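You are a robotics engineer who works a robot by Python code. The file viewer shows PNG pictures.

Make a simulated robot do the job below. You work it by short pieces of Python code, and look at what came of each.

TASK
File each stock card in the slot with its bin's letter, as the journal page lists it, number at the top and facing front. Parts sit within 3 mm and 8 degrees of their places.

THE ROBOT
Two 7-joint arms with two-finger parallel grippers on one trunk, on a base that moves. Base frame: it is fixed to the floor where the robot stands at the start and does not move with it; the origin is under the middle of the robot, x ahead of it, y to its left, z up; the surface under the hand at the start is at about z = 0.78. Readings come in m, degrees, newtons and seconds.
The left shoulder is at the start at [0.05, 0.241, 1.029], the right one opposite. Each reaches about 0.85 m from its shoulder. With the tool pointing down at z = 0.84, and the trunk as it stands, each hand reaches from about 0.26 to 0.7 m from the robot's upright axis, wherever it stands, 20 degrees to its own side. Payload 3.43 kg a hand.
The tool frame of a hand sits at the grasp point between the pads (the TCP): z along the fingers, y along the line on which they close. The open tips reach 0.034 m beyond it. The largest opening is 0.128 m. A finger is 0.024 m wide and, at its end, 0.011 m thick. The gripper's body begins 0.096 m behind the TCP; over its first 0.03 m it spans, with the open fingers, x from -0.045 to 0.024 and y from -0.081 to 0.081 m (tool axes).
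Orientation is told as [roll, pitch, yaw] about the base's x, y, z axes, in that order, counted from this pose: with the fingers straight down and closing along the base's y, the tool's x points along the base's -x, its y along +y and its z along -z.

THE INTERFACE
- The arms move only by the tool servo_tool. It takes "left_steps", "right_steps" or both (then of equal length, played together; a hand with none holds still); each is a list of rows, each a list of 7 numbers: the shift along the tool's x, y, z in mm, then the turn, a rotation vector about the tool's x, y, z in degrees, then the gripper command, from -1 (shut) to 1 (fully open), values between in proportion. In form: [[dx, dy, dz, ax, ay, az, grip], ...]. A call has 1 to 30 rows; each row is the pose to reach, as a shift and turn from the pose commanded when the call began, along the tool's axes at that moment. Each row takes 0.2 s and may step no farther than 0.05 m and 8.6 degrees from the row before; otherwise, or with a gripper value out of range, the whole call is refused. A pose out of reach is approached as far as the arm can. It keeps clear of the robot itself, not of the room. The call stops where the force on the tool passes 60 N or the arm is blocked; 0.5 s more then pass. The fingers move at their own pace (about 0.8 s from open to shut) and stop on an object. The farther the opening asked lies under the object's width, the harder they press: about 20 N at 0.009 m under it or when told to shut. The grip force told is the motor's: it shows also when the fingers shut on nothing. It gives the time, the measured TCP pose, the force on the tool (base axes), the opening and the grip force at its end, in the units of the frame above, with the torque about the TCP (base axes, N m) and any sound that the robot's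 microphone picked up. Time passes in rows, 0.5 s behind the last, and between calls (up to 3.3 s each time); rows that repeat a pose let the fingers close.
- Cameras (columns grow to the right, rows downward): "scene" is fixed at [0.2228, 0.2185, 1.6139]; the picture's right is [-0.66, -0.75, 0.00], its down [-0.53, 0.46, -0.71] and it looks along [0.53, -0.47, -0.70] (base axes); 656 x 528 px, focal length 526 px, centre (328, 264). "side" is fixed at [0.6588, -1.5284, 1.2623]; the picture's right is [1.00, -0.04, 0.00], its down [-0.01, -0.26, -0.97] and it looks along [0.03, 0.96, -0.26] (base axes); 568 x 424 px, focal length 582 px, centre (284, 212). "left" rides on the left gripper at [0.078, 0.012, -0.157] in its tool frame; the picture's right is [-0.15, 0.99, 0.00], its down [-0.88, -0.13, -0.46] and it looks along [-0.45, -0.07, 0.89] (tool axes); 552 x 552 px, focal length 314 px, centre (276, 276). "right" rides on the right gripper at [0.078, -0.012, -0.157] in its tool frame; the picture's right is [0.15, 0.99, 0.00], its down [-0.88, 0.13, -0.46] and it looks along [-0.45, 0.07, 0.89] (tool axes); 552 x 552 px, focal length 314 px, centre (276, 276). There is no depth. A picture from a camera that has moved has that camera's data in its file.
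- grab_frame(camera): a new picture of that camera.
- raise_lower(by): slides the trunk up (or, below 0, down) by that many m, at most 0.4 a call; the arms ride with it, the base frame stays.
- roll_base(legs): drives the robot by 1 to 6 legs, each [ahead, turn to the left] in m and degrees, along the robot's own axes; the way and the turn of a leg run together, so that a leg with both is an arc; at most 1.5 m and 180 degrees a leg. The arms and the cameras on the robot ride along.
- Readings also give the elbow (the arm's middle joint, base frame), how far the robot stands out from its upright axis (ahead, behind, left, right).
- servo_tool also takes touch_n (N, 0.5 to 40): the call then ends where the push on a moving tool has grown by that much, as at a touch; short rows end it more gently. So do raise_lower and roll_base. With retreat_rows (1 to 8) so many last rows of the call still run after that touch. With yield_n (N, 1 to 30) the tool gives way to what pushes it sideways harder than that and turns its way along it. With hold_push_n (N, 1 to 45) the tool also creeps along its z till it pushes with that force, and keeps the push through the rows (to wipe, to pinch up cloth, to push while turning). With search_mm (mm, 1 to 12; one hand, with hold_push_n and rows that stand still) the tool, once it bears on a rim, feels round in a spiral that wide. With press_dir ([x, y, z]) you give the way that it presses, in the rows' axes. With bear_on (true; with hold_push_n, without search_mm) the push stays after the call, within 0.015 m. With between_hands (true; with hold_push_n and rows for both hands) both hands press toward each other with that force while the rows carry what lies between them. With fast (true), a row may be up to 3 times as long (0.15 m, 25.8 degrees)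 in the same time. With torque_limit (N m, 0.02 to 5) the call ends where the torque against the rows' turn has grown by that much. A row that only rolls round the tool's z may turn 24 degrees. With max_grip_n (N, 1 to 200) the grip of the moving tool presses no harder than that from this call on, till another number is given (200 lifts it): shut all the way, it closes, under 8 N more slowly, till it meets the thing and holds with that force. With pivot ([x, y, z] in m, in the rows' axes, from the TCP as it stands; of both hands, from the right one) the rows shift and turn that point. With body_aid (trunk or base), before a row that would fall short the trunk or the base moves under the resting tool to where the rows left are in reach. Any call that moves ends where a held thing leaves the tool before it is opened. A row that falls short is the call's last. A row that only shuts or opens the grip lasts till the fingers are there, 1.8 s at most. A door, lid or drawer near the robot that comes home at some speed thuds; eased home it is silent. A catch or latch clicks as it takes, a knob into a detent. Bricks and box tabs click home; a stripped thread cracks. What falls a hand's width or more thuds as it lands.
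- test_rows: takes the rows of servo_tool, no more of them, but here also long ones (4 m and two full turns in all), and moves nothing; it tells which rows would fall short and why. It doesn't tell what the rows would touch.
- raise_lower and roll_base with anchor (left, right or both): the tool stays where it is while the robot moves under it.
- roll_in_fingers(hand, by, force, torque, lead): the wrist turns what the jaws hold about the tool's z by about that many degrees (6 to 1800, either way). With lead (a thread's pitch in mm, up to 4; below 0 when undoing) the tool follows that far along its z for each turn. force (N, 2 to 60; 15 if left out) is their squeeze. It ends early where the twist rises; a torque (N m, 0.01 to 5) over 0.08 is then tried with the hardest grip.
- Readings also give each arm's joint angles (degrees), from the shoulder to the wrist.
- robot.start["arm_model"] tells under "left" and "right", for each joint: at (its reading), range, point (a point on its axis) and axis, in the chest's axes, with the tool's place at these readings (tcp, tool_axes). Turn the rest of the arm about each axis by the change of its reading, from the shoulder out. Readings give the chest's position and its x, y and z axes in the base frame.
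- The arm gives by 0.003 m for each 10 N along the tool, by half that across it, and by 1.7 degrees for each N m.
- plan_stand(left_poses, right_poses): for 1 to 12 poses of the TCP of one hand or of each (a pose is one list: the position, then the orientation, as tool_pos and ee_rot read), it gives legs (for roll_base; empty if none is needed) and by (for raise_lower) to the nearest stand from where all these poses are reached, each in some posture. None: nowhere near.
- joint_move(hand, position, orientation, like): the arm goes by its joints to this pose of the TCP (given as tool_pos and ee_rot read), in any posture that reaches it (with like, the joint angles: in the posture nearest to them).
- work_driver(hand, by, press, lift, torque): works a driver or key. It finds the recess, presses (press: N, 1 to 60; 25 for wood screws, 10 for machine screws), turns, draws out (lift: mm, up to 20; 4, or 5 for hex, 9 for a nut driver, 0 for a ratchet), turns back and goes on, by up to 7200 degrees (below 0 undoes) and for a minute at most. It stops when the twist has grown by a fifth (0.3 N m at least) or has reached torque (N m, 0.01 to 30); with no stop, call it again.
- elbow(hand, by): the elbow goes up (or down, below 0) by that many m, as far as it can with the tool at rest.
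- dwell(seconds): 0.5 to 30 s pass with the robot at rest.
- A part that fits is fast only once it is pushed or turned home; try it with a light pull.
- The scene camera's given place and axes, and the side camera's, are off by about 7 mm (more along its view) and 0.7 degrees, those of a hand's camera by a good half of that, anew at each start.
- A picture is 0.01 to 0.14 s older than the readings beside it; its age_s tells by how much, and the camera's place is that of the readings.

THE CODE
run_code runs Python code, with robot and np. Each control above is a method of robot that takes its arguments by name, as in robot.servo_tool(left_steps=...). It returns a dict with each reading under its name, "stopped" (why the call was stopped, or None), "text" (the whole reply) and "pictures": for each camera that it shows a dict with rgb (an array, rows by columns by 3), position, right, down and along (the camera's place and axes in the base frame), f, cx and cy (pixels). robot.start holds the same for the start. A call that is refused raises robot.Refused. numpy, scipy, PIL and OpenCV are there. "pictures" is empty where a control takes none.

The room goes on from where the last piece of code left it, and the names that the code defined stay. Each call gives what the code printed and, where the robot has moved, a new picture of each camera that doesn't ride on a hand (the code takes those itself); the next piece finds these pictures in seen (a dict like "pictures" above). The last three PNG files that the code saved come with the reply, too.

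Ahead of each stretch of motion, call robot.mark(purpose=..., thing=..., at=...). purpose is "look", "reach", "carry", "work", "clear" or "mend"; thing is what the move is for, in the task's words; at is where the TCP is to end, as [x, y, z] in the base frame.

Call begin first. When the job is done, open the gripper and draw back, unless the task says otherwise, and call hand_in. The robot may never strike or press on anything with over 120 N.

Request:
begin()

```text
The code runs in /workdir/runs/start0.
t: 0.0
left_tool_pos: [0.4302, 0.0973, 1.0674]
left_ee_rot: [0.0, 0.1, 0.0]
left_wrist_force: [-0.2, 0.6, 0.0]
left_wrist_torque: [0.01, 0.01, 0.02]
left_finger_gap: 0.1278
left_gripper_force: 0.1
left_joint angles: [117.3, 21.7, -77.1, 80.9, -66.3, 115.2, -112.4]
left_elbow: [0.3087, 0.3397, 1.1658]
right_tool_pos: [0.366, -0.3528, 1.1256]
right_ee_rot: [-0.1, 0.0, 0.0]
right_wrist_force: [-0.8, 0.9, 0.7]
right_wrist_torque: [0.01, 0.0, -0.01]
right_finger_gap: 0.128
right_gripper_force: 0.0
right_joint angles: [-10.4, 134.6, 38.0, 86.3, -44.7, 109.4, -155.9]
right_elbow: [0.1078, -0.4524, 1.2483]
trunk travel left (down, up): [-0.2, 0.201]
robot x, y, heading: [-0.0011, 0.0017, -0.0]
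stands out: [0.475, 0.28, 0.406, 0.526]
chest position: [-0.0009, -0.0018, 1.0287]
chest axes: [[1.0, 0.0, 0.0], [0.0, 1.0, 0.0], [0.0, 0.0, 1.0]]
at 0 s; pictures: scene, side
```

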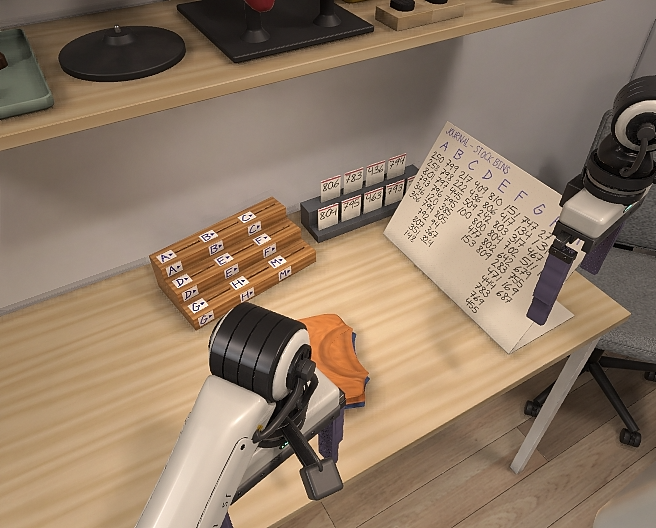

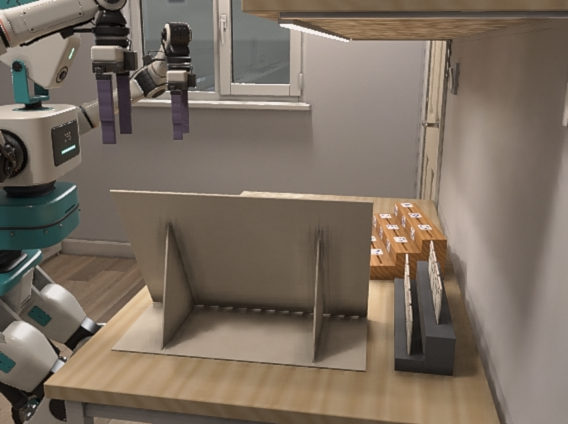

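```python
from PIL import Image
import json
print(robot.start.keys())
print(robot.start['text'] if 'text' in robot.start else '')
print(robot.start['arm_model'])
P={}
for c in ['scene','side','left','right']:
    r=robot.grab_frame(camera=c)
    print(r.keys())
    p=r['pictures'][c]; P[c]=p
    print(c,{k:v for k,v in p.items() if k!='rgb'})
Image.fromarray(P['left']['rgb']).resize((1104,1104),Image.LANCZOS).save('l.png')
Image.fromarray(P['right']['rgb']).resize((1104,1104),Image.LANCZOS).save('r.png')
Image.fromarray(P['scene']['rgb']).resize((1968,1584),Image.LANCZOS).save('s.png')
```

```text
dict_keys(['stopped', 'text', 't', 'left_tool_pos', 'left_ee_rot', 'left_wrist_force', 'left_wrist_torque', 'left_finger_gap', 'left_gripper_force', 'left_joint angles', 'left_elbow', 'right_tool_pos', 'right_ee_rot', 'right_wrist_force', 'right_wrist_torque', 'right_finger_gap', 'right_gripper_force', 'right_joint angles', 'right_elbow', 'trunk travel left (down, up)', 'robot x, y, heading', 'stands out', 'chest position', 'chest axes', 'pictures', 'arm_model'])
t: 0.0
left_tool_pos: [0.4302, 0.0973, 1.0674]
left_ee_rot: [0.0, 0.1, 0.0]
left_wrist_force: [-0.2, 0.6, 0.0]
left_wrist_torque: [0.01, 0.01, 0.02]
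left_finger_gap: 0.1278
left_gripper_force: 0.1
left_joint angles: [117.3, 21.7, -77.1, 80.9, -66.3, 115.2, -112.4]
left_elbow: [0.3087, 0.3397, 1.1658]
right_tool_pos: [0.366, -0.3528, 1.1256]
right_ee_rot: [-0.1, 0.0, 0.0]
right_wrist_force: [-0.8, 0.9, 0.7]
right_wrist_torque: [0.01, 0.0, -0.01]
right_finger_gap: 0.128
right_gripper_force: 0.0
right_joint angles: [-10.4, 134.6, 38.0, 86.3, -44.7, 109.4, -155.9]
right_elbow: [0.1078, -0.4524, 1.2483]
trunk travel left (down, up): [-0.2, 0.201]
robot x, y, heading: [-0.0011, 0.0017, -0.0]
stands out: [0.475, 0.28, 0.406, 0.526]
chest position: [-0.0009, -0.0018, 1.0287]
chest axes: [[1.0, 0.0, 0.0], [0.0, 1.0, 0.0], [0.0, 0.0, 1.0]]
{'left': {'at': [117.3, 21.72, -77.13, 80.94, -66.34, 115.16, -112.45], 'range': [[-66.0, 170.0], [-23.0, 147.0], [-147.0, 147.0], [2.0, 144.0], [-164.0, 164.0], [-115.0, 115.0], [-172.0, 172.0]], 'point': [[0.05, 0.1767, 0.0], [0.05, 0.2411, 0.0], [0.1268, 0.2756, 0.0396], [0.3103, 0.3378, 0.1393], [0.3591, 0.2677, 0.1875], [0.4296, 0.0971, 0.2744], [0.4297, 0.0971, 0.2194]], 'axis': [[0.0, -1.0, 0.0], [-0.4586, 0.0, 0.8886], [-0.8255, -0.3701, -0.426], [0.5203, -0.2069, -0.8285], [-0.3457, 0.8361, -0.426], [0.924, 0.3823, 0.0005], [-0.0008, 0.0006, 1.0]], 'slides': [False, False, False, False, False, False, False], 'tcp': [0.4298, 0.097, 0.0384], 'tool_axes': [[-1.0, -0.0006, -0.0008], [-0.0006, 1.0, -0.0006], [0.0008, -0.0006, -1.0]]}, 'right': {'at': [-10.42, 134.62, 37.97, 86.33, -44.65, 109.39, -155.88], 'range': [[-66.0, 170.0], [-23.0, 147.0], [-147.0, 147.0], [2.0, 144.0], [-164.0, 164.0], [-115.0, 115.0], [-172.0, 172.0]], 'point': [[0.05, -0.1768, 0.0], [0.05, -0.2412, 0.0], [0.0618, -0.3073, 0.0642], [0.1065, -0.4531, 0.2199], [0.1906, -0.4309, 0.2652], [0.3662, -0.3522, 0.3329],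 [0.3662, -0.3522, 0.2779]], 'axis': [[0.0, -1.0, 0.0], [-0.9835, 0.0, 0.1809], [0.1271, -0.7117, 0.6908], [-0.5036, 0.5537, 0.6631], [0.8609, 0.3857, 0.3318], [-0.4089, 0.9126, 0.0002], [-0.0003, 0.0001, -1.0]], 'slides': [False, False, False, False, False, False, False], 'tcp': [0.3661, -0.3522, 0.0969], 'tool_axes': [[-1.0, -0.0002, 0.0003], [-0.0002, 1.0, 0.0001], [-0.0003, 0.0001, -1.0]]}}
dict_keys(['stopped', 'text', 'taken', 'pictures'])
scene {'position': array([0.2228, 0.2185, 1.6139]), 'right': array([-0.6611, -0.7503,  0.    ]), 'down': array([-0.5261,  0.4636, -0.7129]), 'along': array([ 0.5349, -0.4713, -0.7013]), 'f': 525.5, 'cx': 328.0, 'cy': 264.0, 'age_s': 0.089}
dict_keys(['stopped', 'text', 'taken', 'pictures'])
side {'position': array([ 0.6588, -1.5284,  1.2623]), 'right': array([ 0.9994, -0.0353,  0.    ]), 'down': array([-0.0092, -0.2609, -0.9653]), 'along': array([ 0.0341,  0.9647, -0.2611]), 'f': 582.5, 'cx': 284.0, 'cy': 212.0, 'age_s': 0.118}
dict_keys(['stopped', 'text', 'taken', 'pictures'])
left {'position': array([0.3531, 0.1084, 1.2233]), 'right': array([ 0.1481,  0.989 , -0.0019]), 'down': array([ 0.8794, -0.1308,  0.4577]), 'along': array([ 0.4524, -0.0694, -0.8891]), 'f': 314.1, 'cx': 276.0, 'cy': 276.0, 'age_s': 0.025}
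dict_keys(['stopped', 'text', 'taken', 'pictures'])
right {'position': array([ 0.2901, -0.3623,  1.2835]), 'right': array([-1.456e-01,  9.893e-01,  8.000e-04]), 'down': array([0.8809, 0.1293, 0.4553]), 'along': array([ 0.4503,  0.0671, -0.8903]), 'f': 314.1, 'cx': 276.0, 'cy': 276.0, 'age_s': 0.037}
at 0 s; pictures: l.png, r.png, s.png
```

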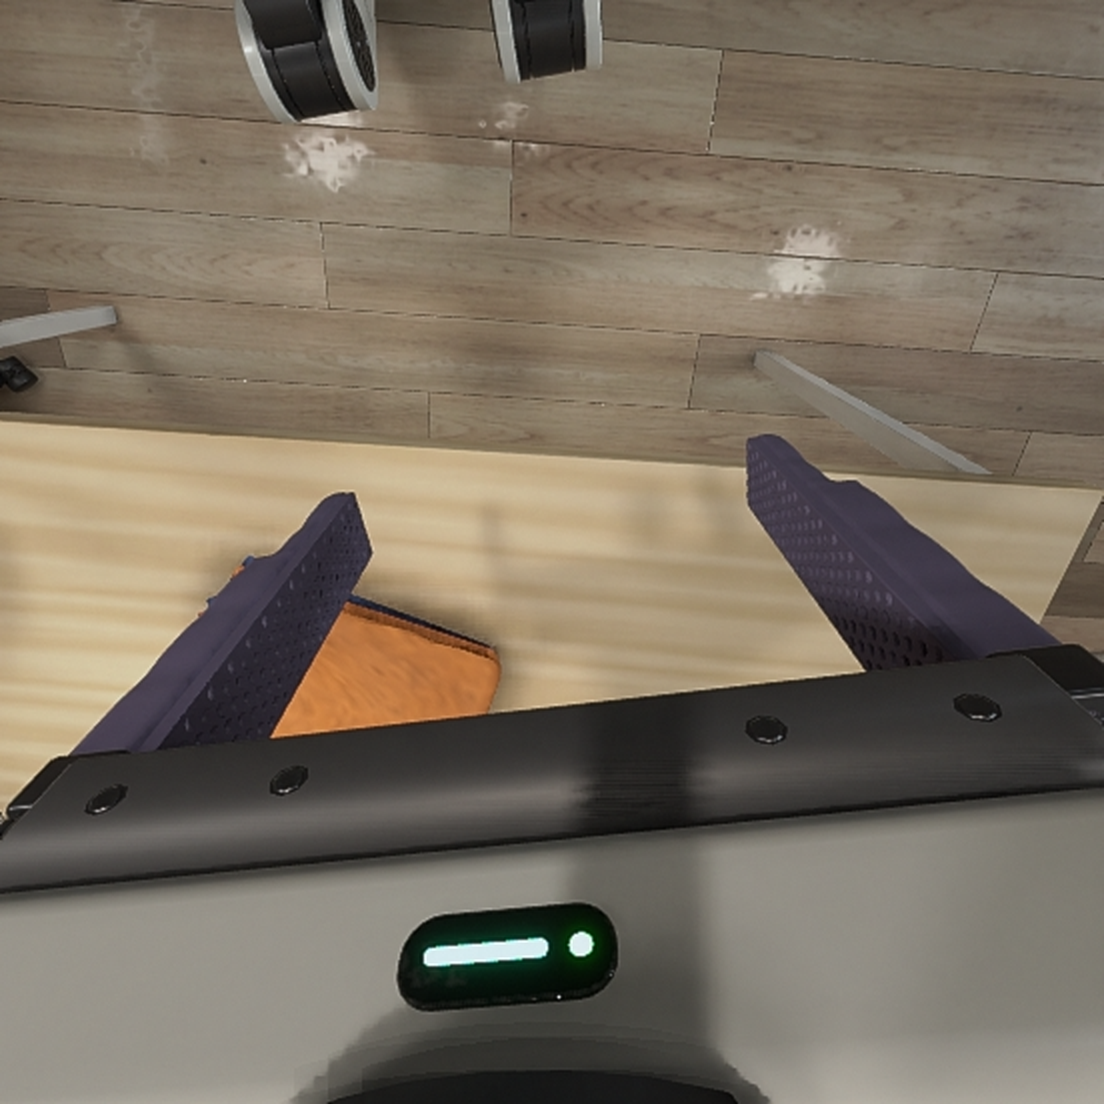

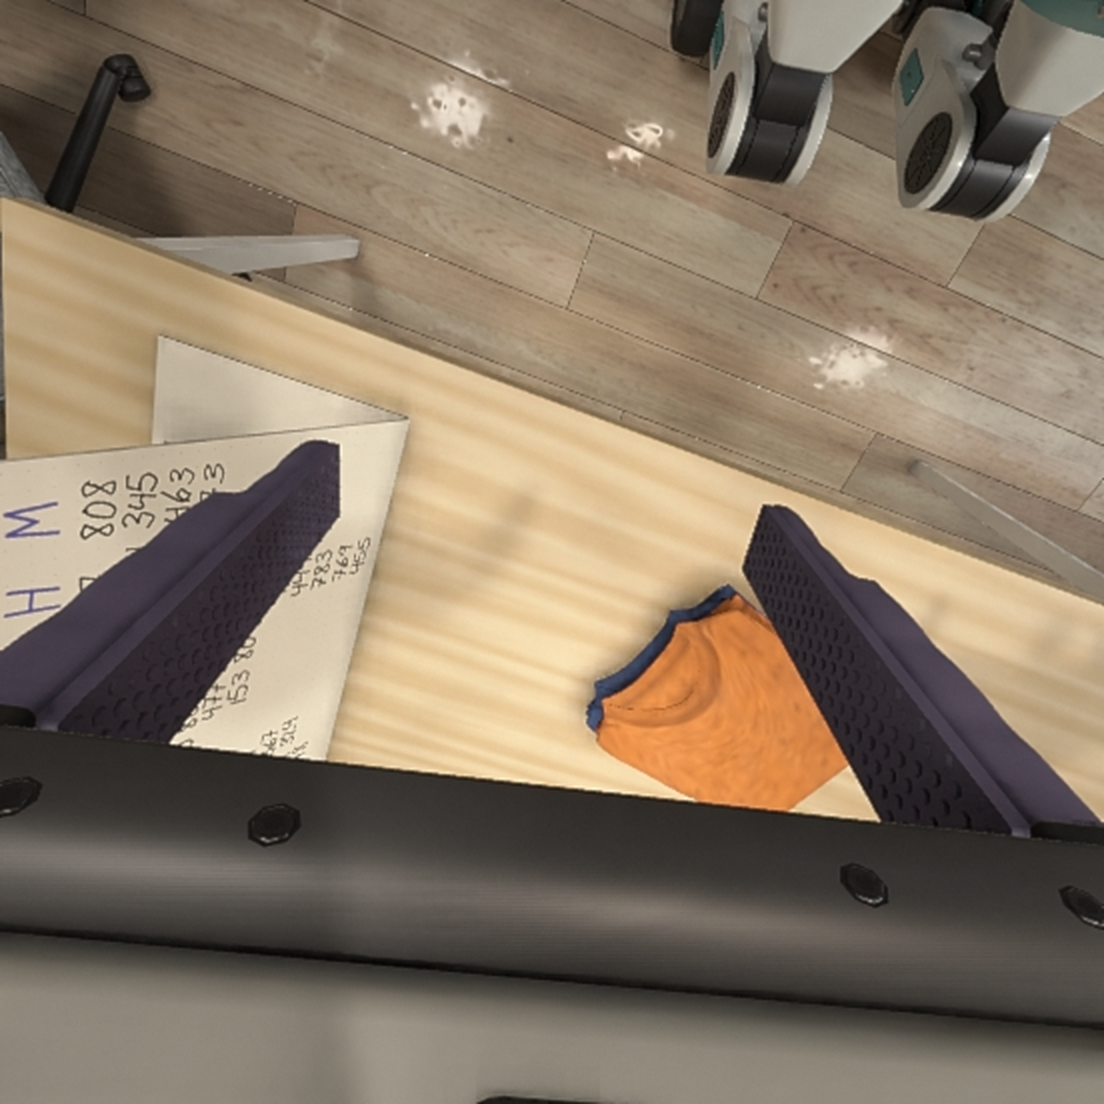

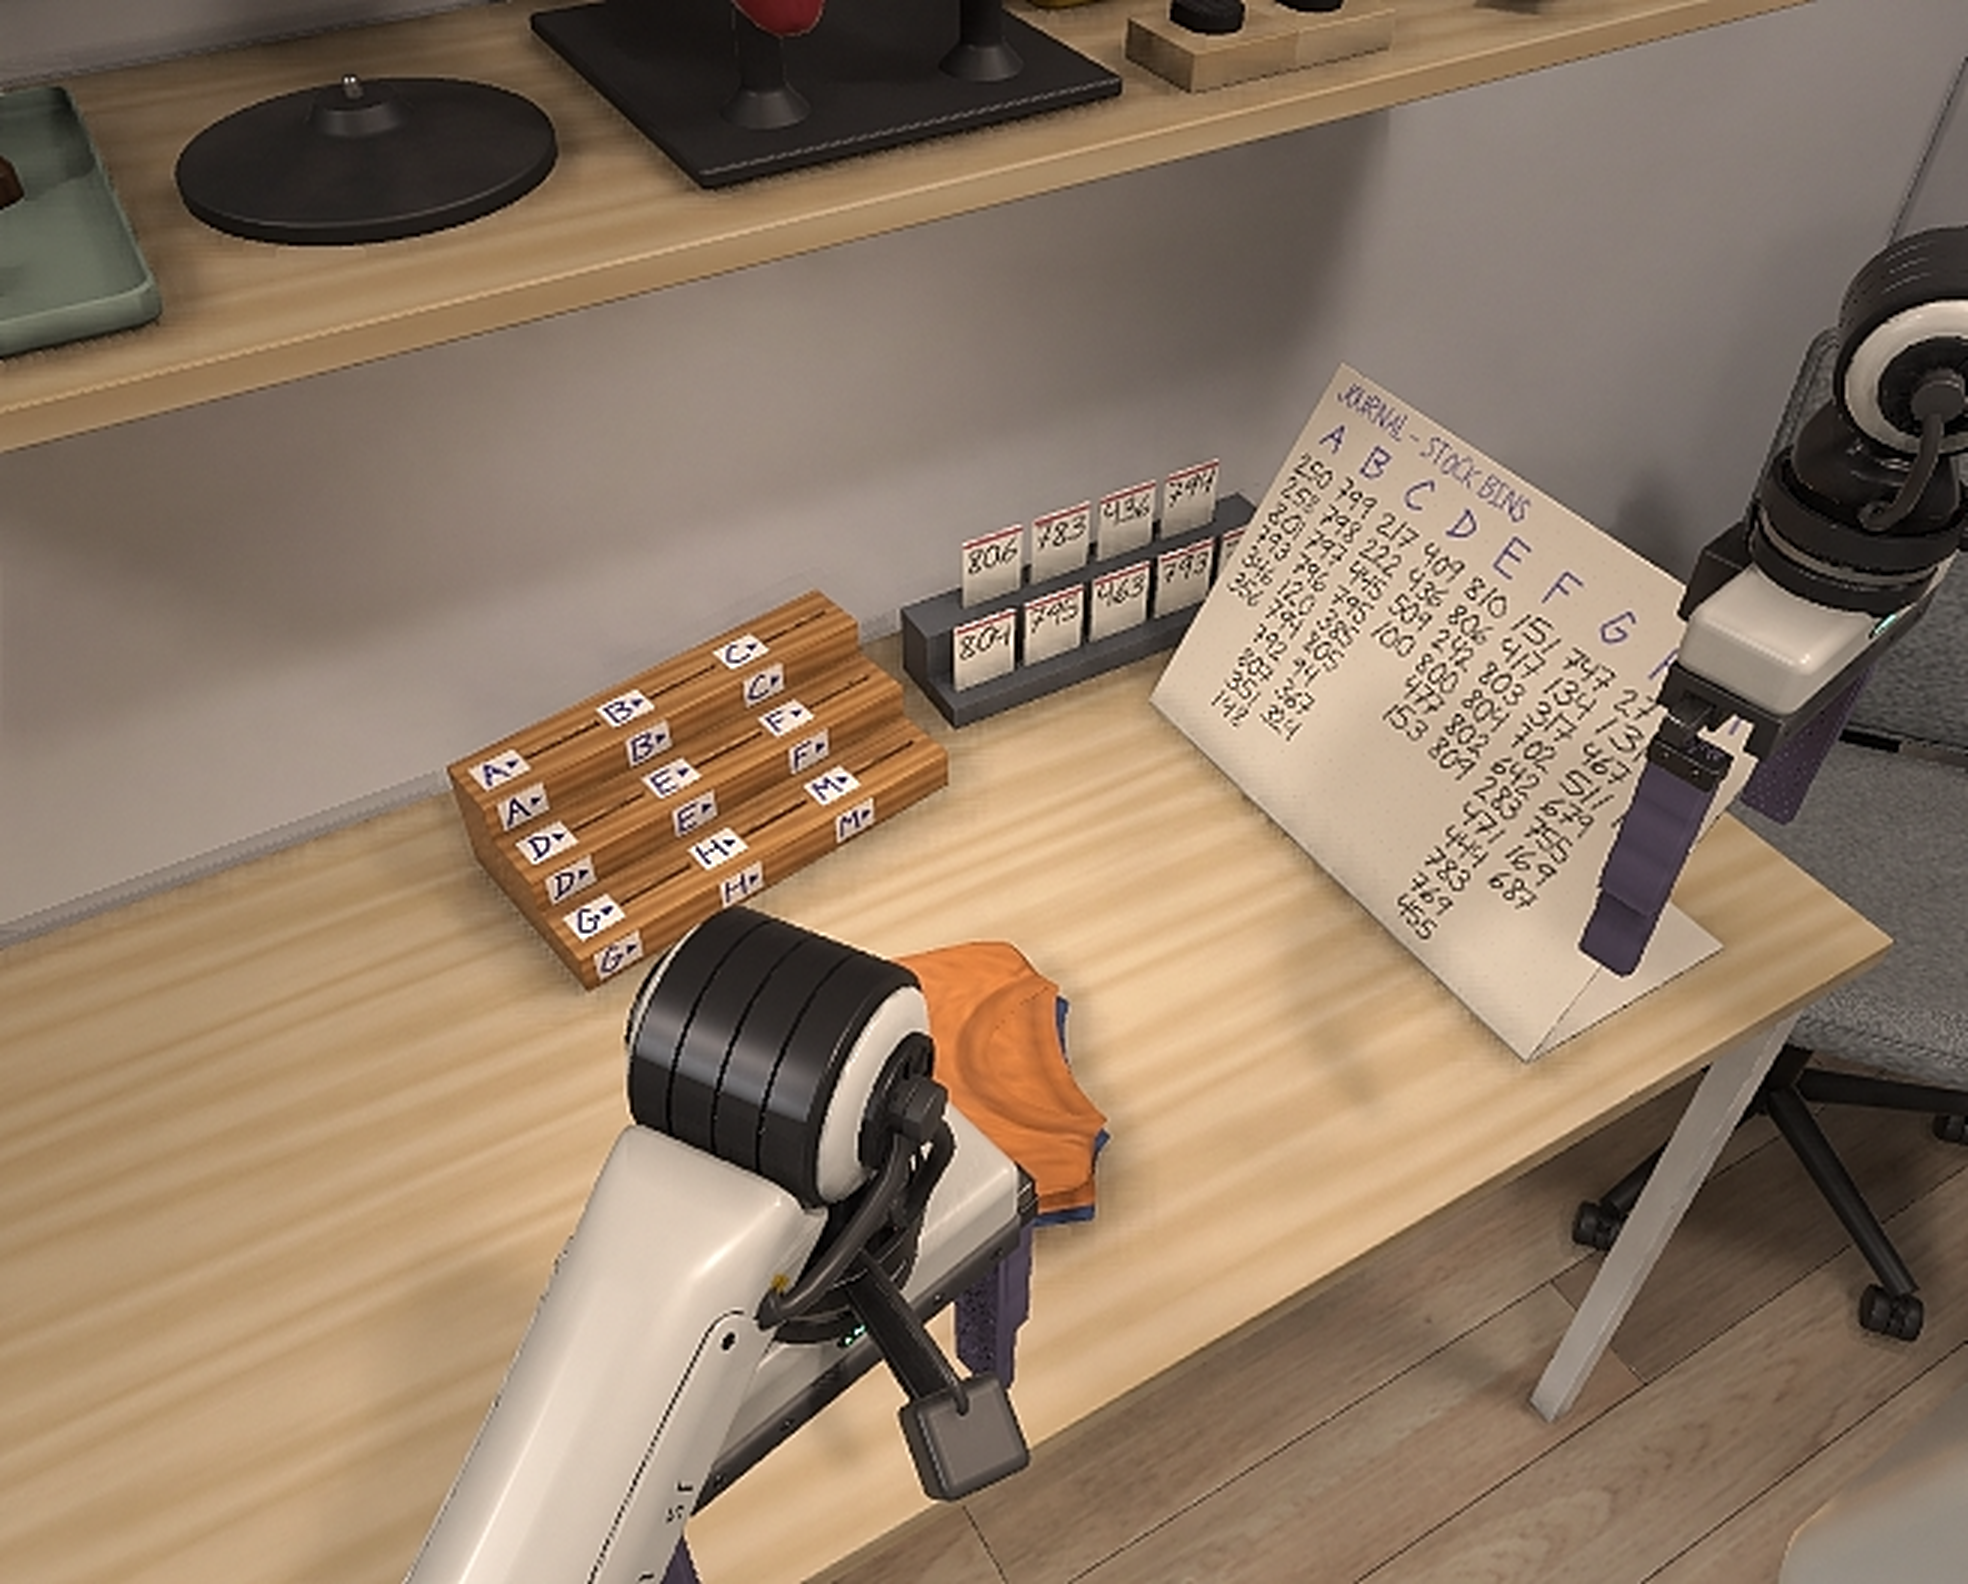

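```python
import cv2
def avg(c,n=8):
    fr=[robot.grab_frame(camera=c)['pictures'][c] for _ in range(n)]
    p=dict(fr[-1]); p['rgb']=np.mean([f['rgb'].astype(float) for f in fr],0)
    print(c,'noise',np.std(fr[0]['rgb'].astype(float)-fr[1]['rgb']))
    return p
def crop(p,x0,y0,x1,y1,s,name,grid=True,pts=None):
    from PIL import ImageDraw
    im=Image.fromarray(np.clip(p['rgb'],0,255).astype(np.uint8)).crop((x0,y0,x1,y1)).resize((int((x1-x0)*s),int((y1-y0)*s)),Image.BICUBIC)
    d=ImageDraw.Draw(im)
    if grid:
        st=10 if s>=6 else 20
        for x in range((x0//st+1)*st,x1,st):
            X=(x-x0+0.5)*s; d.line([(X,0),(X,8)],fill=(0,255,255)); d.text((X+2,8),str(x),fill=(0,255,255))
        for y in range((y0//st+1)*st,y1,st):
            Y=(y-y0+0.5)*s; d.line([(0,Y),(8,Y)],fill=(0,255,255)); d.text((10,Y-4),str(y),fill=(0,255,255))
    if pts is not None:
        for q in pts:
            X=(q[0]-x0+0.5)*s;Y=(q[1]-y0+0.5)*s
            d.ellipse([X-3,Y-3,X+3,Y+3],outline=(0,255,0))
    im.save(name)
    return im
S0=avg('scene');D0=avg('side')
crop(S0,290,140,430,250,10,'a.png')
crop(S0,140,185,330,340,8,'b.png')
crop(D0,350,180,490,390,7,'c.png')
```

```text
scene noise 1.0826908508893924
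side noise 1.0819842457086468
at 0 s; pictures: a.png, b.png, c.png
```

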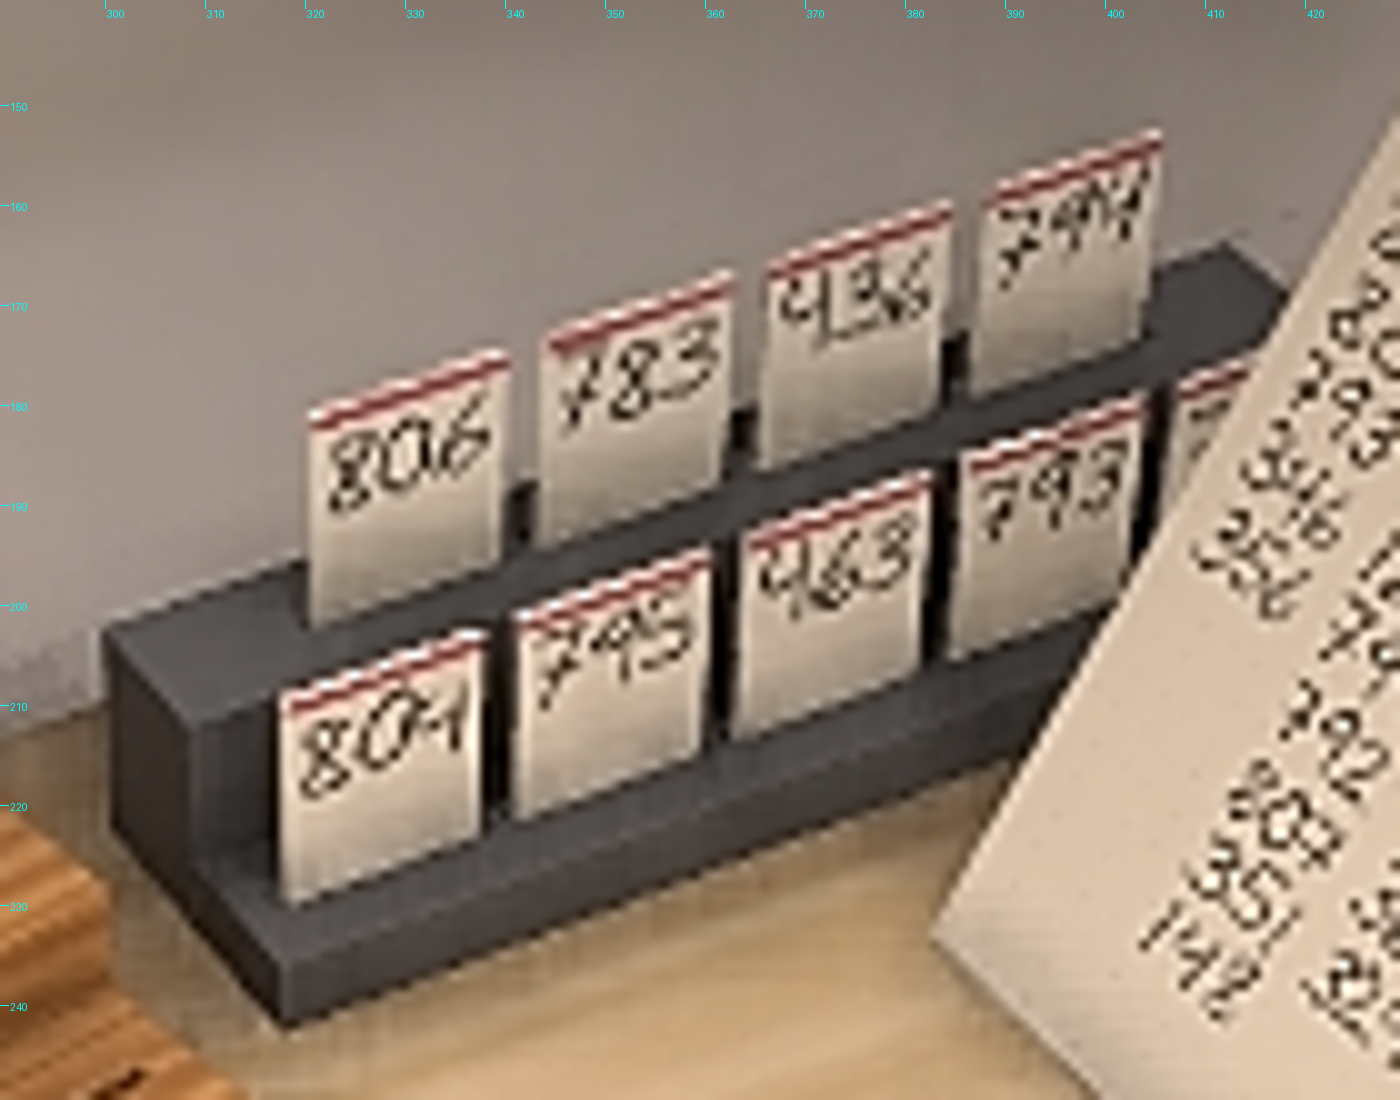

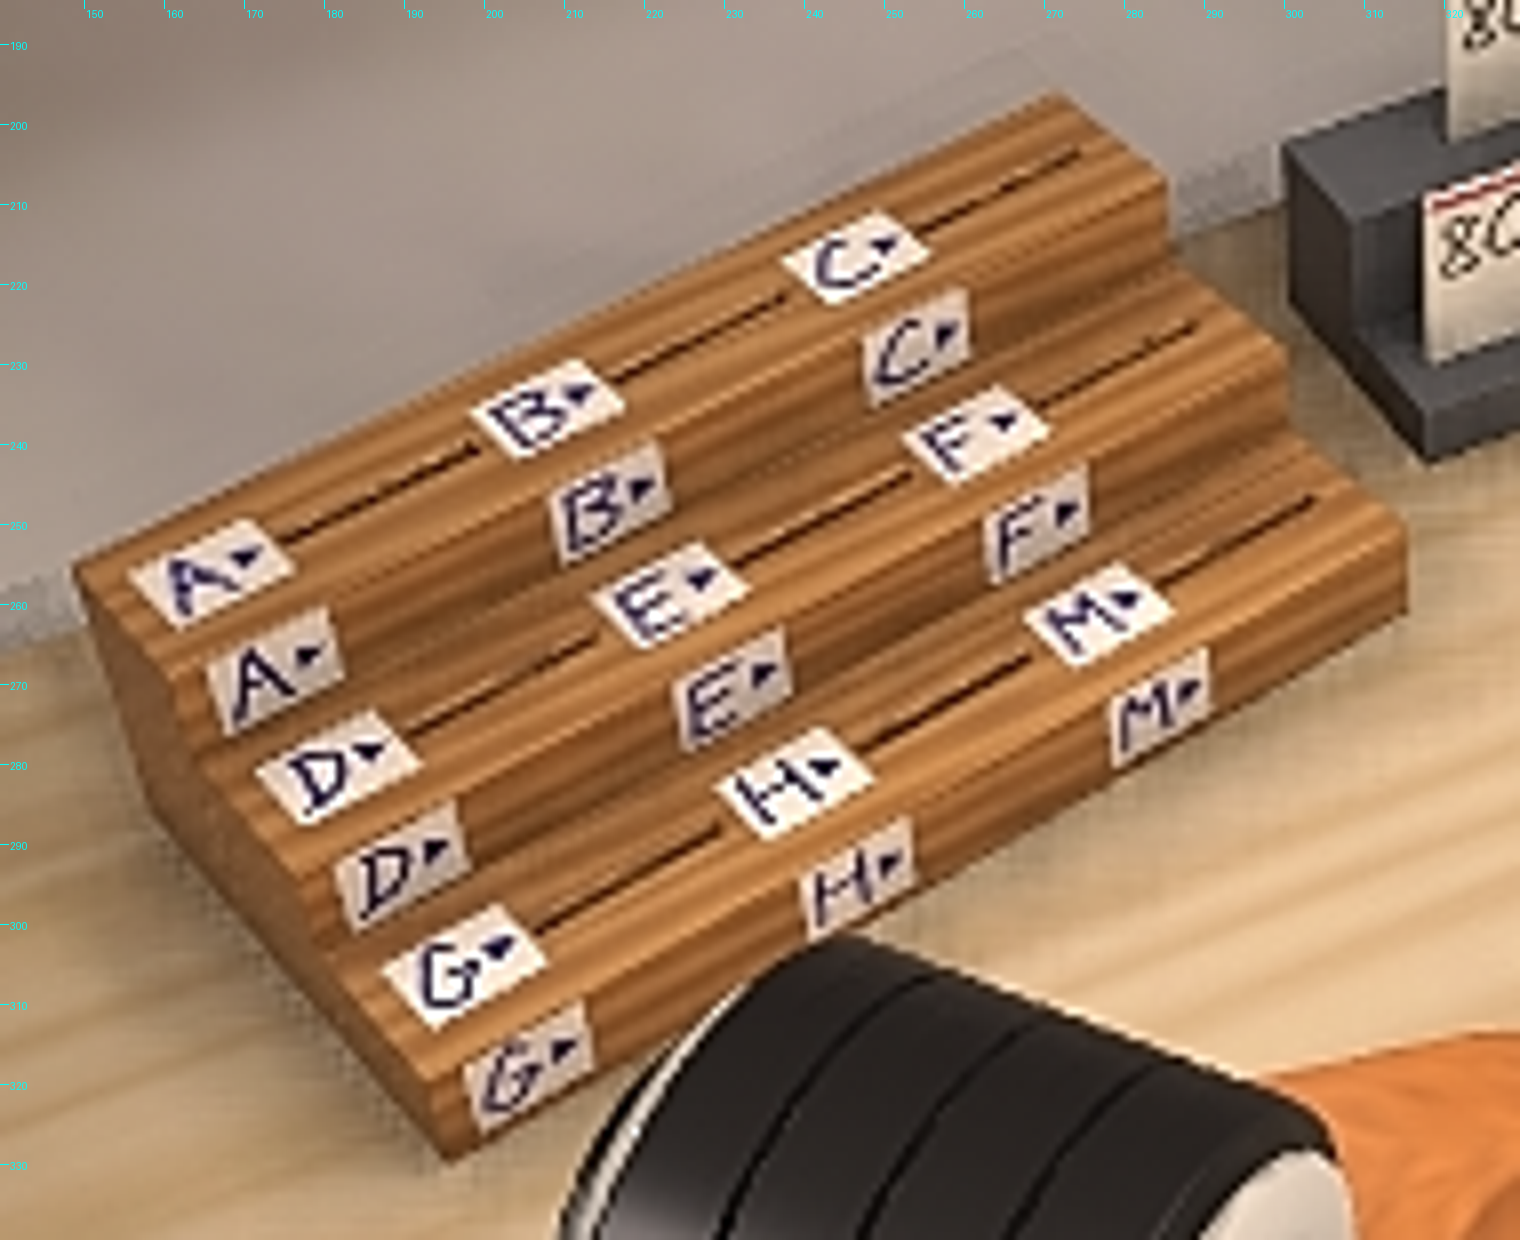

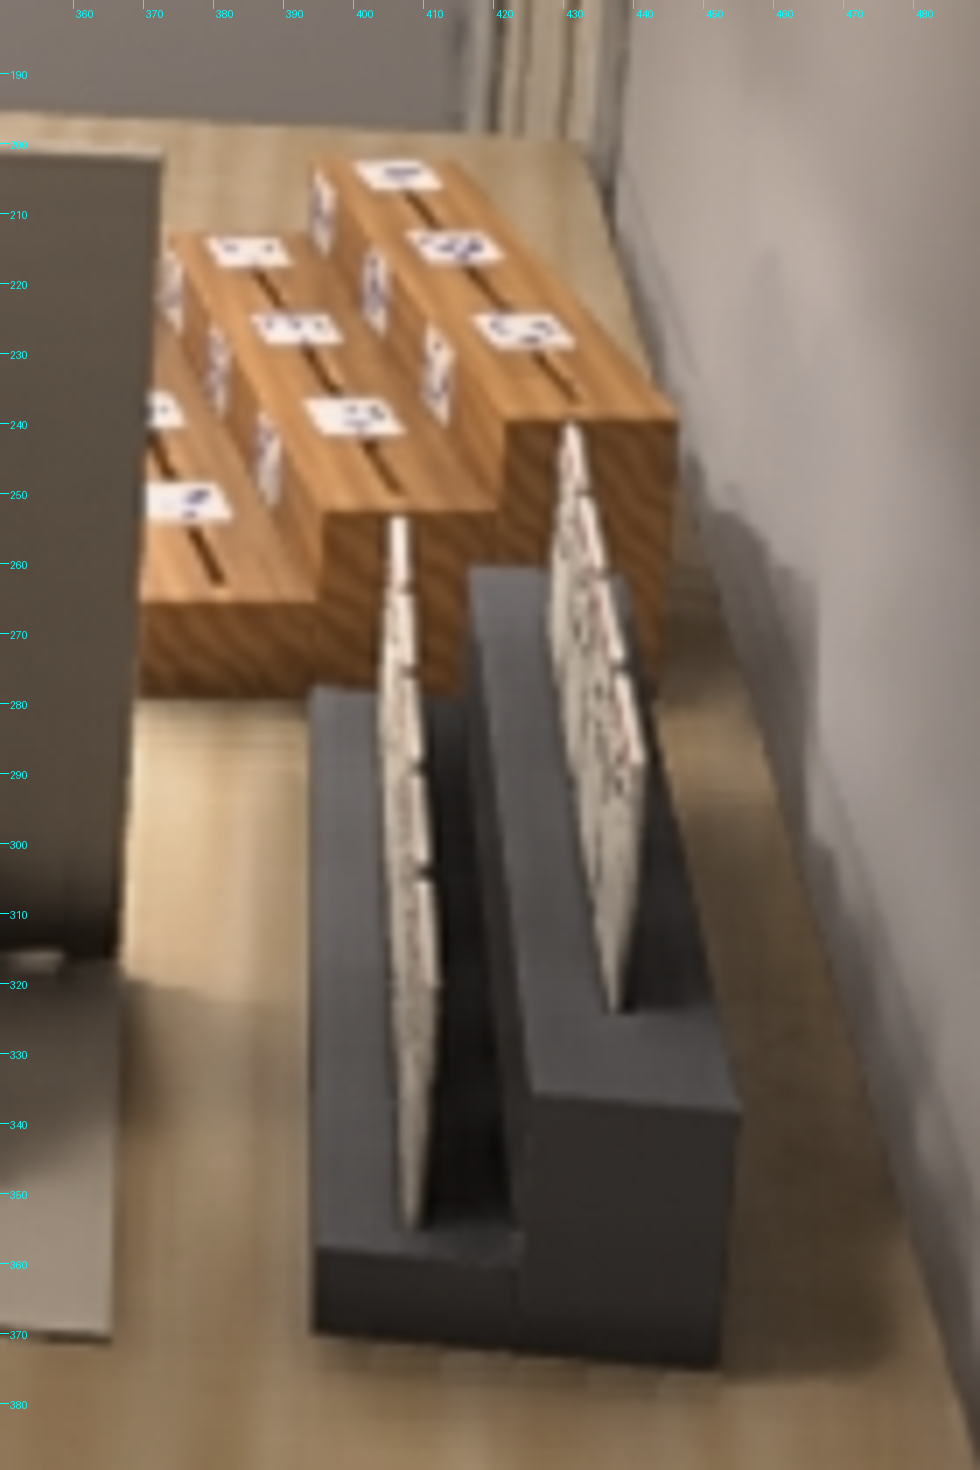

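```python
np.set_printoptions(precision=4,suppress=True,linewidth=160)
def ray(p,u,v):
    d=np.array(p['along'])+np.array(p['right'])*(u-p['cx'])/p['f']+np.array(p['down'])*(v-p['cy'])/p['f']
    return np.array(p['position']),d/np.linalg.norm(d)
def proj(p,X):
    d=np.array(X)-p['position']
    z=d@p['along']
    return np.stack([p['cx']+p['f']*(d@p['right'])/z,p['cy']+p['f']*(d@p['down'])/z],-1)
def tri(obs):
    A=np.zeros((3,3));b=np.zeros(3)
    for p,u,v in obs:
        o,d=ray(p,u,v);M=np.eye(3)-np.outer(d,d);A+=M;b+=M@o
    X=np.linalg.solve(A,b)
    return X,[np.round(proj(p,X)-[u,v],1) for p,u,v in obs]
def onz(p,u,v,z):
    o,d=ray(p,u,v);return o+d*(z-o[2])/d[2]
for n,a,b in [('f top back R',(271.5,195.5),(446.3,239.3)),('f top front R',(285.3,206.7),(421.5,239.5)),('f mid front R',(300.3,228.3),(395.8,252.7)),
 ('f top back L',(148.3,255.5),(414,202.3)),('f top front L',(161,269),(394,202)),('f mid front L',(177.5,294),(373.5,212.5)),
 ('r bb L',(299.5,202.5),(438.5,261.5)),('r bf L',(308.7,212.3),(416.7,260.6)),('r ff L',(317.5,235.3),(394.3,277.7)),('r bb R',(412,163.5),(455.3,338.2)),
 ('806 TL',(320.3,180.5),(431,240)),('804 TL',(317.5,208.5),(406.5,253.3)),('794 TR',(405.7,152.3),(440.7,288)),('794 BR',(403.5,173.5),(437.5,324)),
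 ('journal top far',(447,120.5),(372.5,202)),('journal bot far',(383,233),(366,316)),('journal bot near',(510,353.5),(150,297))]:
    print(n,*tri([(S0,*a),(D0,*b)]))
for n,a in [('f bot front L',(195.5,330)),('f bot front R',(315.5,261)),('f back L',(158,285)),('rack front L',(318,242.3)),('j far',(383,233)),('j near',(510,353.5)),('table corner',(630.5,313)),('cloth',(333,313)),('cloth',(367,405))]:
    print(n,onz(S0,*a,0.78))
crop(S0,380,110,600,360,6,'a.png',grid=False)
Image.fromarray(D0['rgb'].astype(np.uint8)).resize((1704,1272),Image.BICUBIC).save('b.png')
```

```text
f top back R [ 1.0518 -0.334   0.8714] [array([-0.8, -1.4]), array([-1.2,  1.3])]
f top front R [ 0.9977 -0.3324  0.8711] [array([-0.8, -1.4]), array([-1.2,  1.2])]
f mid front R [ 0.9435 -0.3309  0.8415] [array([-0.8, -1.2]), array([-1.1,  1. ])]
f top back L [ 1.0581 -0.0215  0.8735] [array([-1.5, -2.6]), array([-1.6,  1.7])]
f top front L [ 1.0038 -0.0212  0.875 ] [array([-1.6, -2.6]), array([-1.6,  1.6])]
f mid front L [ 0.9494 -0.0204  0.8462] [array([-1.7, -2.6]), array([-1.7,  1.5])]
r bb L [ 1.0198 -0.3903  0.8409] [array([-0.9, -1.5]), array([-1.4,  1.4])]
r bf L [ 0.9761 -0.3825  0.841 ] [array([-0.8, -1.3]), array([-1.3,  1.2])]
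r ff L [ 0.9337 -0.3735  0.8008] [array([-0.5, -0.7]), array([-0.7,  0.6])]
r bb R [ 0.9527 -0.7172  0.8369] [array([-0.2, -0.2]), array([-0.4,  0.4])]
806 TL [ 0.989  -0.4305  0.9017] [array([-0.8, -1.4]), array([-1.3,  1.3])]
804 TL [ 0.9523 -0.3904  0.8611] [array([-0.6, -0.9]), array([-0.9,  0.8])]
794 TR [ 0.9392 -0.668   0.8993] [array([-0.4, -0.7]), array([-0.9,  0.9])]
794 BR [ 0.9383 -0.6682  0.8365] [array([-0.4, -0.6]), array([-0.9,  0.8])]
journal top far [ 0.8259 -0.6548  1.0391] [array([-0.5, -0.9]), array([-1.,  1.])]
journal bot far [ 0.8515 -0.5119  0.7797] [array([-0., -0.]), array([-0.,  0.])]
journal bot near [ 0.4334 -0.4337  0.7925] [array([2.7, 1.5]), array([ 2.8, -0.4])]
f bot front L [ 0.8929 -0.0176  0.78  ]
f bot front R [ 0.885 -0.327  0.78 ]
f back L [ 1.0544 -0.0215  0.78  ]
rack front L [ 0.9293 -0.3725  0.78  ]
j far [ 0.8511 -0.5116  0.78  ]
j near [ 0.4421 -0.4426  0.78  ]
table corner [ 0.3372 -0.7155  0.78  ]
cloth [ 0.7437 -0.2542  0.78  ]
cloth [ 0.5448 -0.1576  0.78  ]
at 0 s; pictures: a.png, b.png
```

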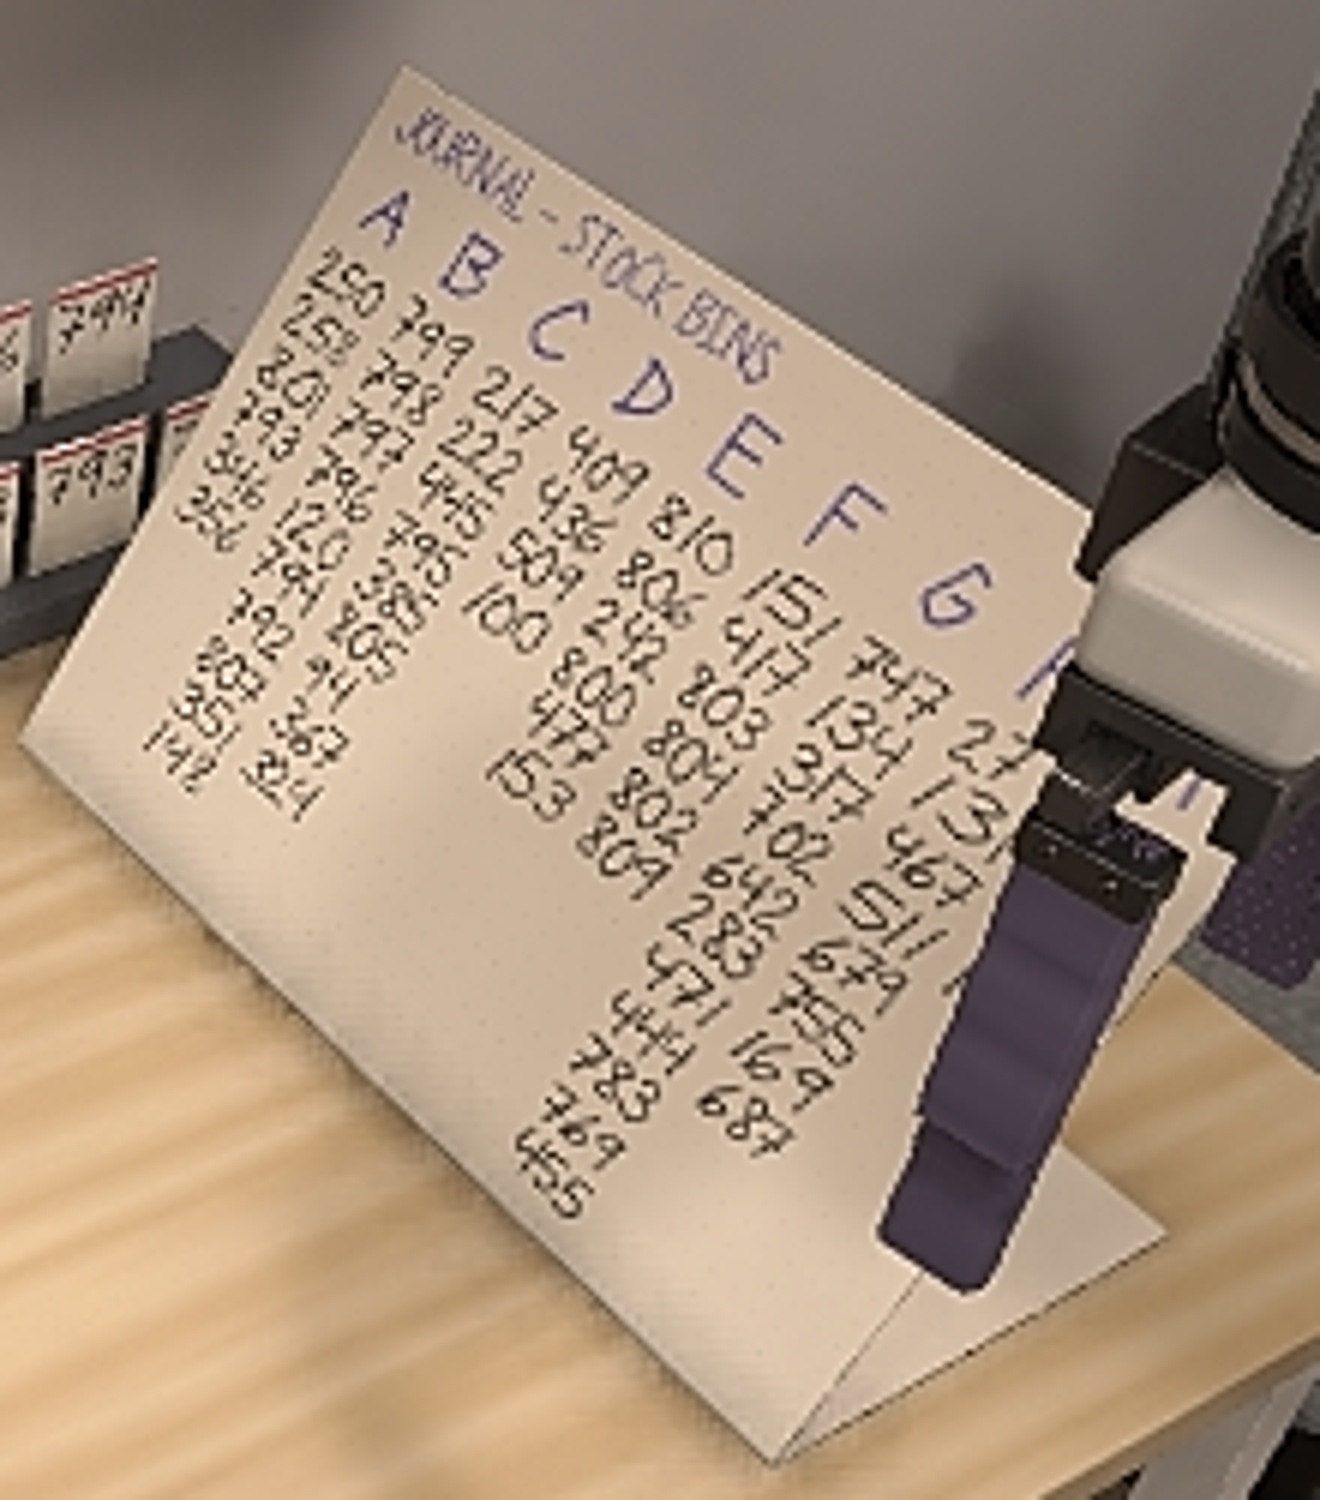

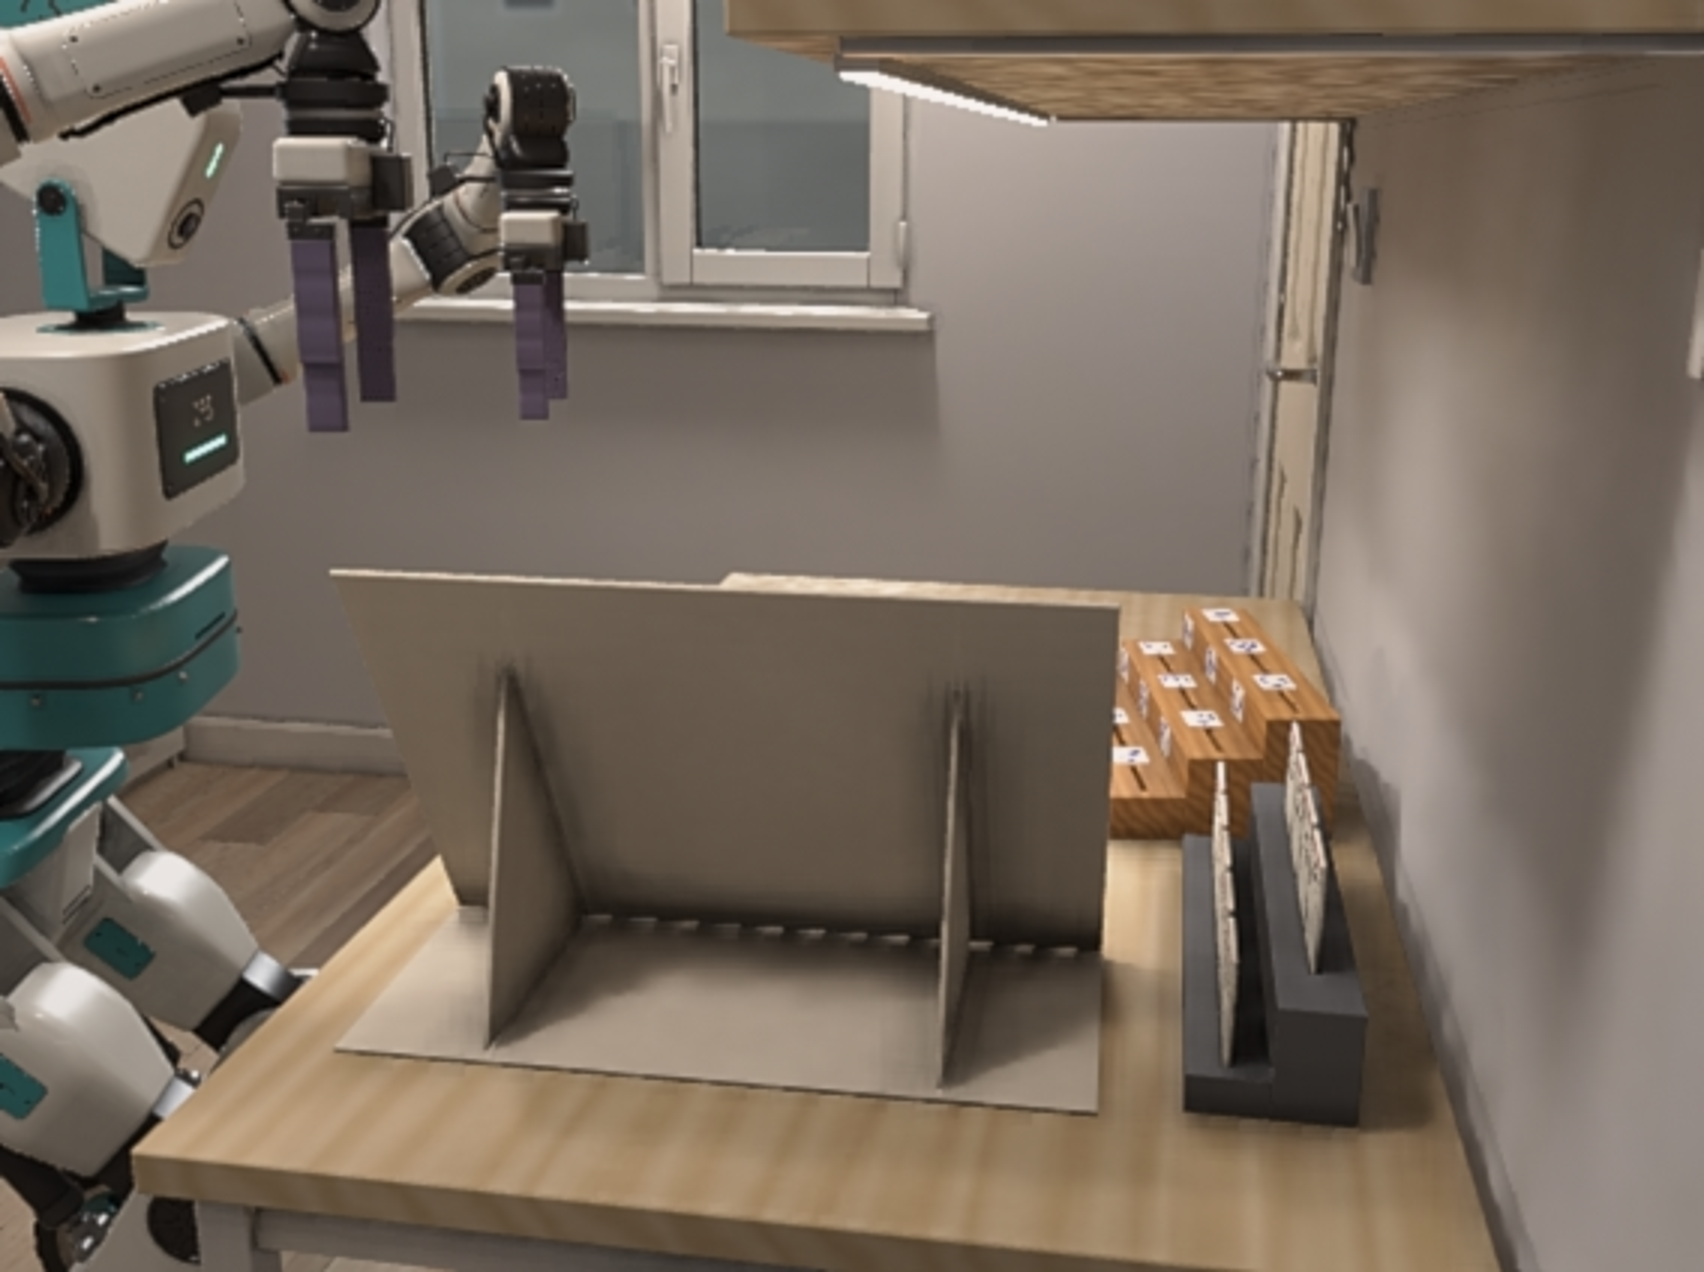

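```python
for n,a in [('back edge',(0,316)),('back edge',(140,264)),('back edge',(292,212.5)),('front',(268,527)),('front',(450,415)),('front',(630,313))]:
    print(n,onz(S0,*a,0.78))
for n,a in [('back edge',(432.5,199.5)),('back edge',(458,280)),('back edge',(478,350)),('back edge',(500,423)),('front',(45,385)),('front',(146,287)),('front',(244,191.5))]:
    print('side',n,onz(D0,*a,0.78))
# shelf front edge: plane through scene cam and the edge line; side rays
def plane(p,a,b):
    o,d1=ray(p,*a);_,d2=ray(p,*b);n=np.cross(d1,d2);return o,n/np.linalg.norm(n)
def hit(p,u,v,pl):
    o,d=ray(p,u,v);return o+d*((pl[0]-o)@pl[1])/(d@pl[1])
pl=plane(S0,(0,150),(603,0))
for a in [(242.5,11.5),(280,22),(350,41)]: print('shelf',hit(D0,*a,pl))
crop(S0,0,230,200,360,7,'a.png')
crop(D0,220,0,480,100,6,'b.png')
crop(D0,420,170,568,424,5,'c.png')
```

```text
back edge [1.1903 0.2648 0.78  ]
back edge [ 1.1401 -0.0227  0.78  ]
back edge [ 1.0571 -0.396   0.78  ]
front [0.4963 0.0974 0.78  ]
front [ 0.4347 -0.2529  0.78  ]
front [ 0.3378 -0.7148  0.78  ]
side back edge [1.2388 0.4003 0.78  ]
side back edge [ 1.0866 -0.3365  0.78  ]
side back edge [ 1.018  -0.6509  0.78  ]
side back edge [ 0.9757 -0.8516  0.78  ]
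side front [ 0.3254 -0.7345  0.78  ]
side front [ 0.4037 -0.3527  0.78  ]
side front [0.5862 0.5448 0.78  ]
shelf [ 0.6282 -0.5759  1.3264]
shelf [ 0.6966 -0.2149  1.3296]
shelf [1.4052 3.6322 1.3731]
at 0 s; pictures: a.png, b.png, c.png
```

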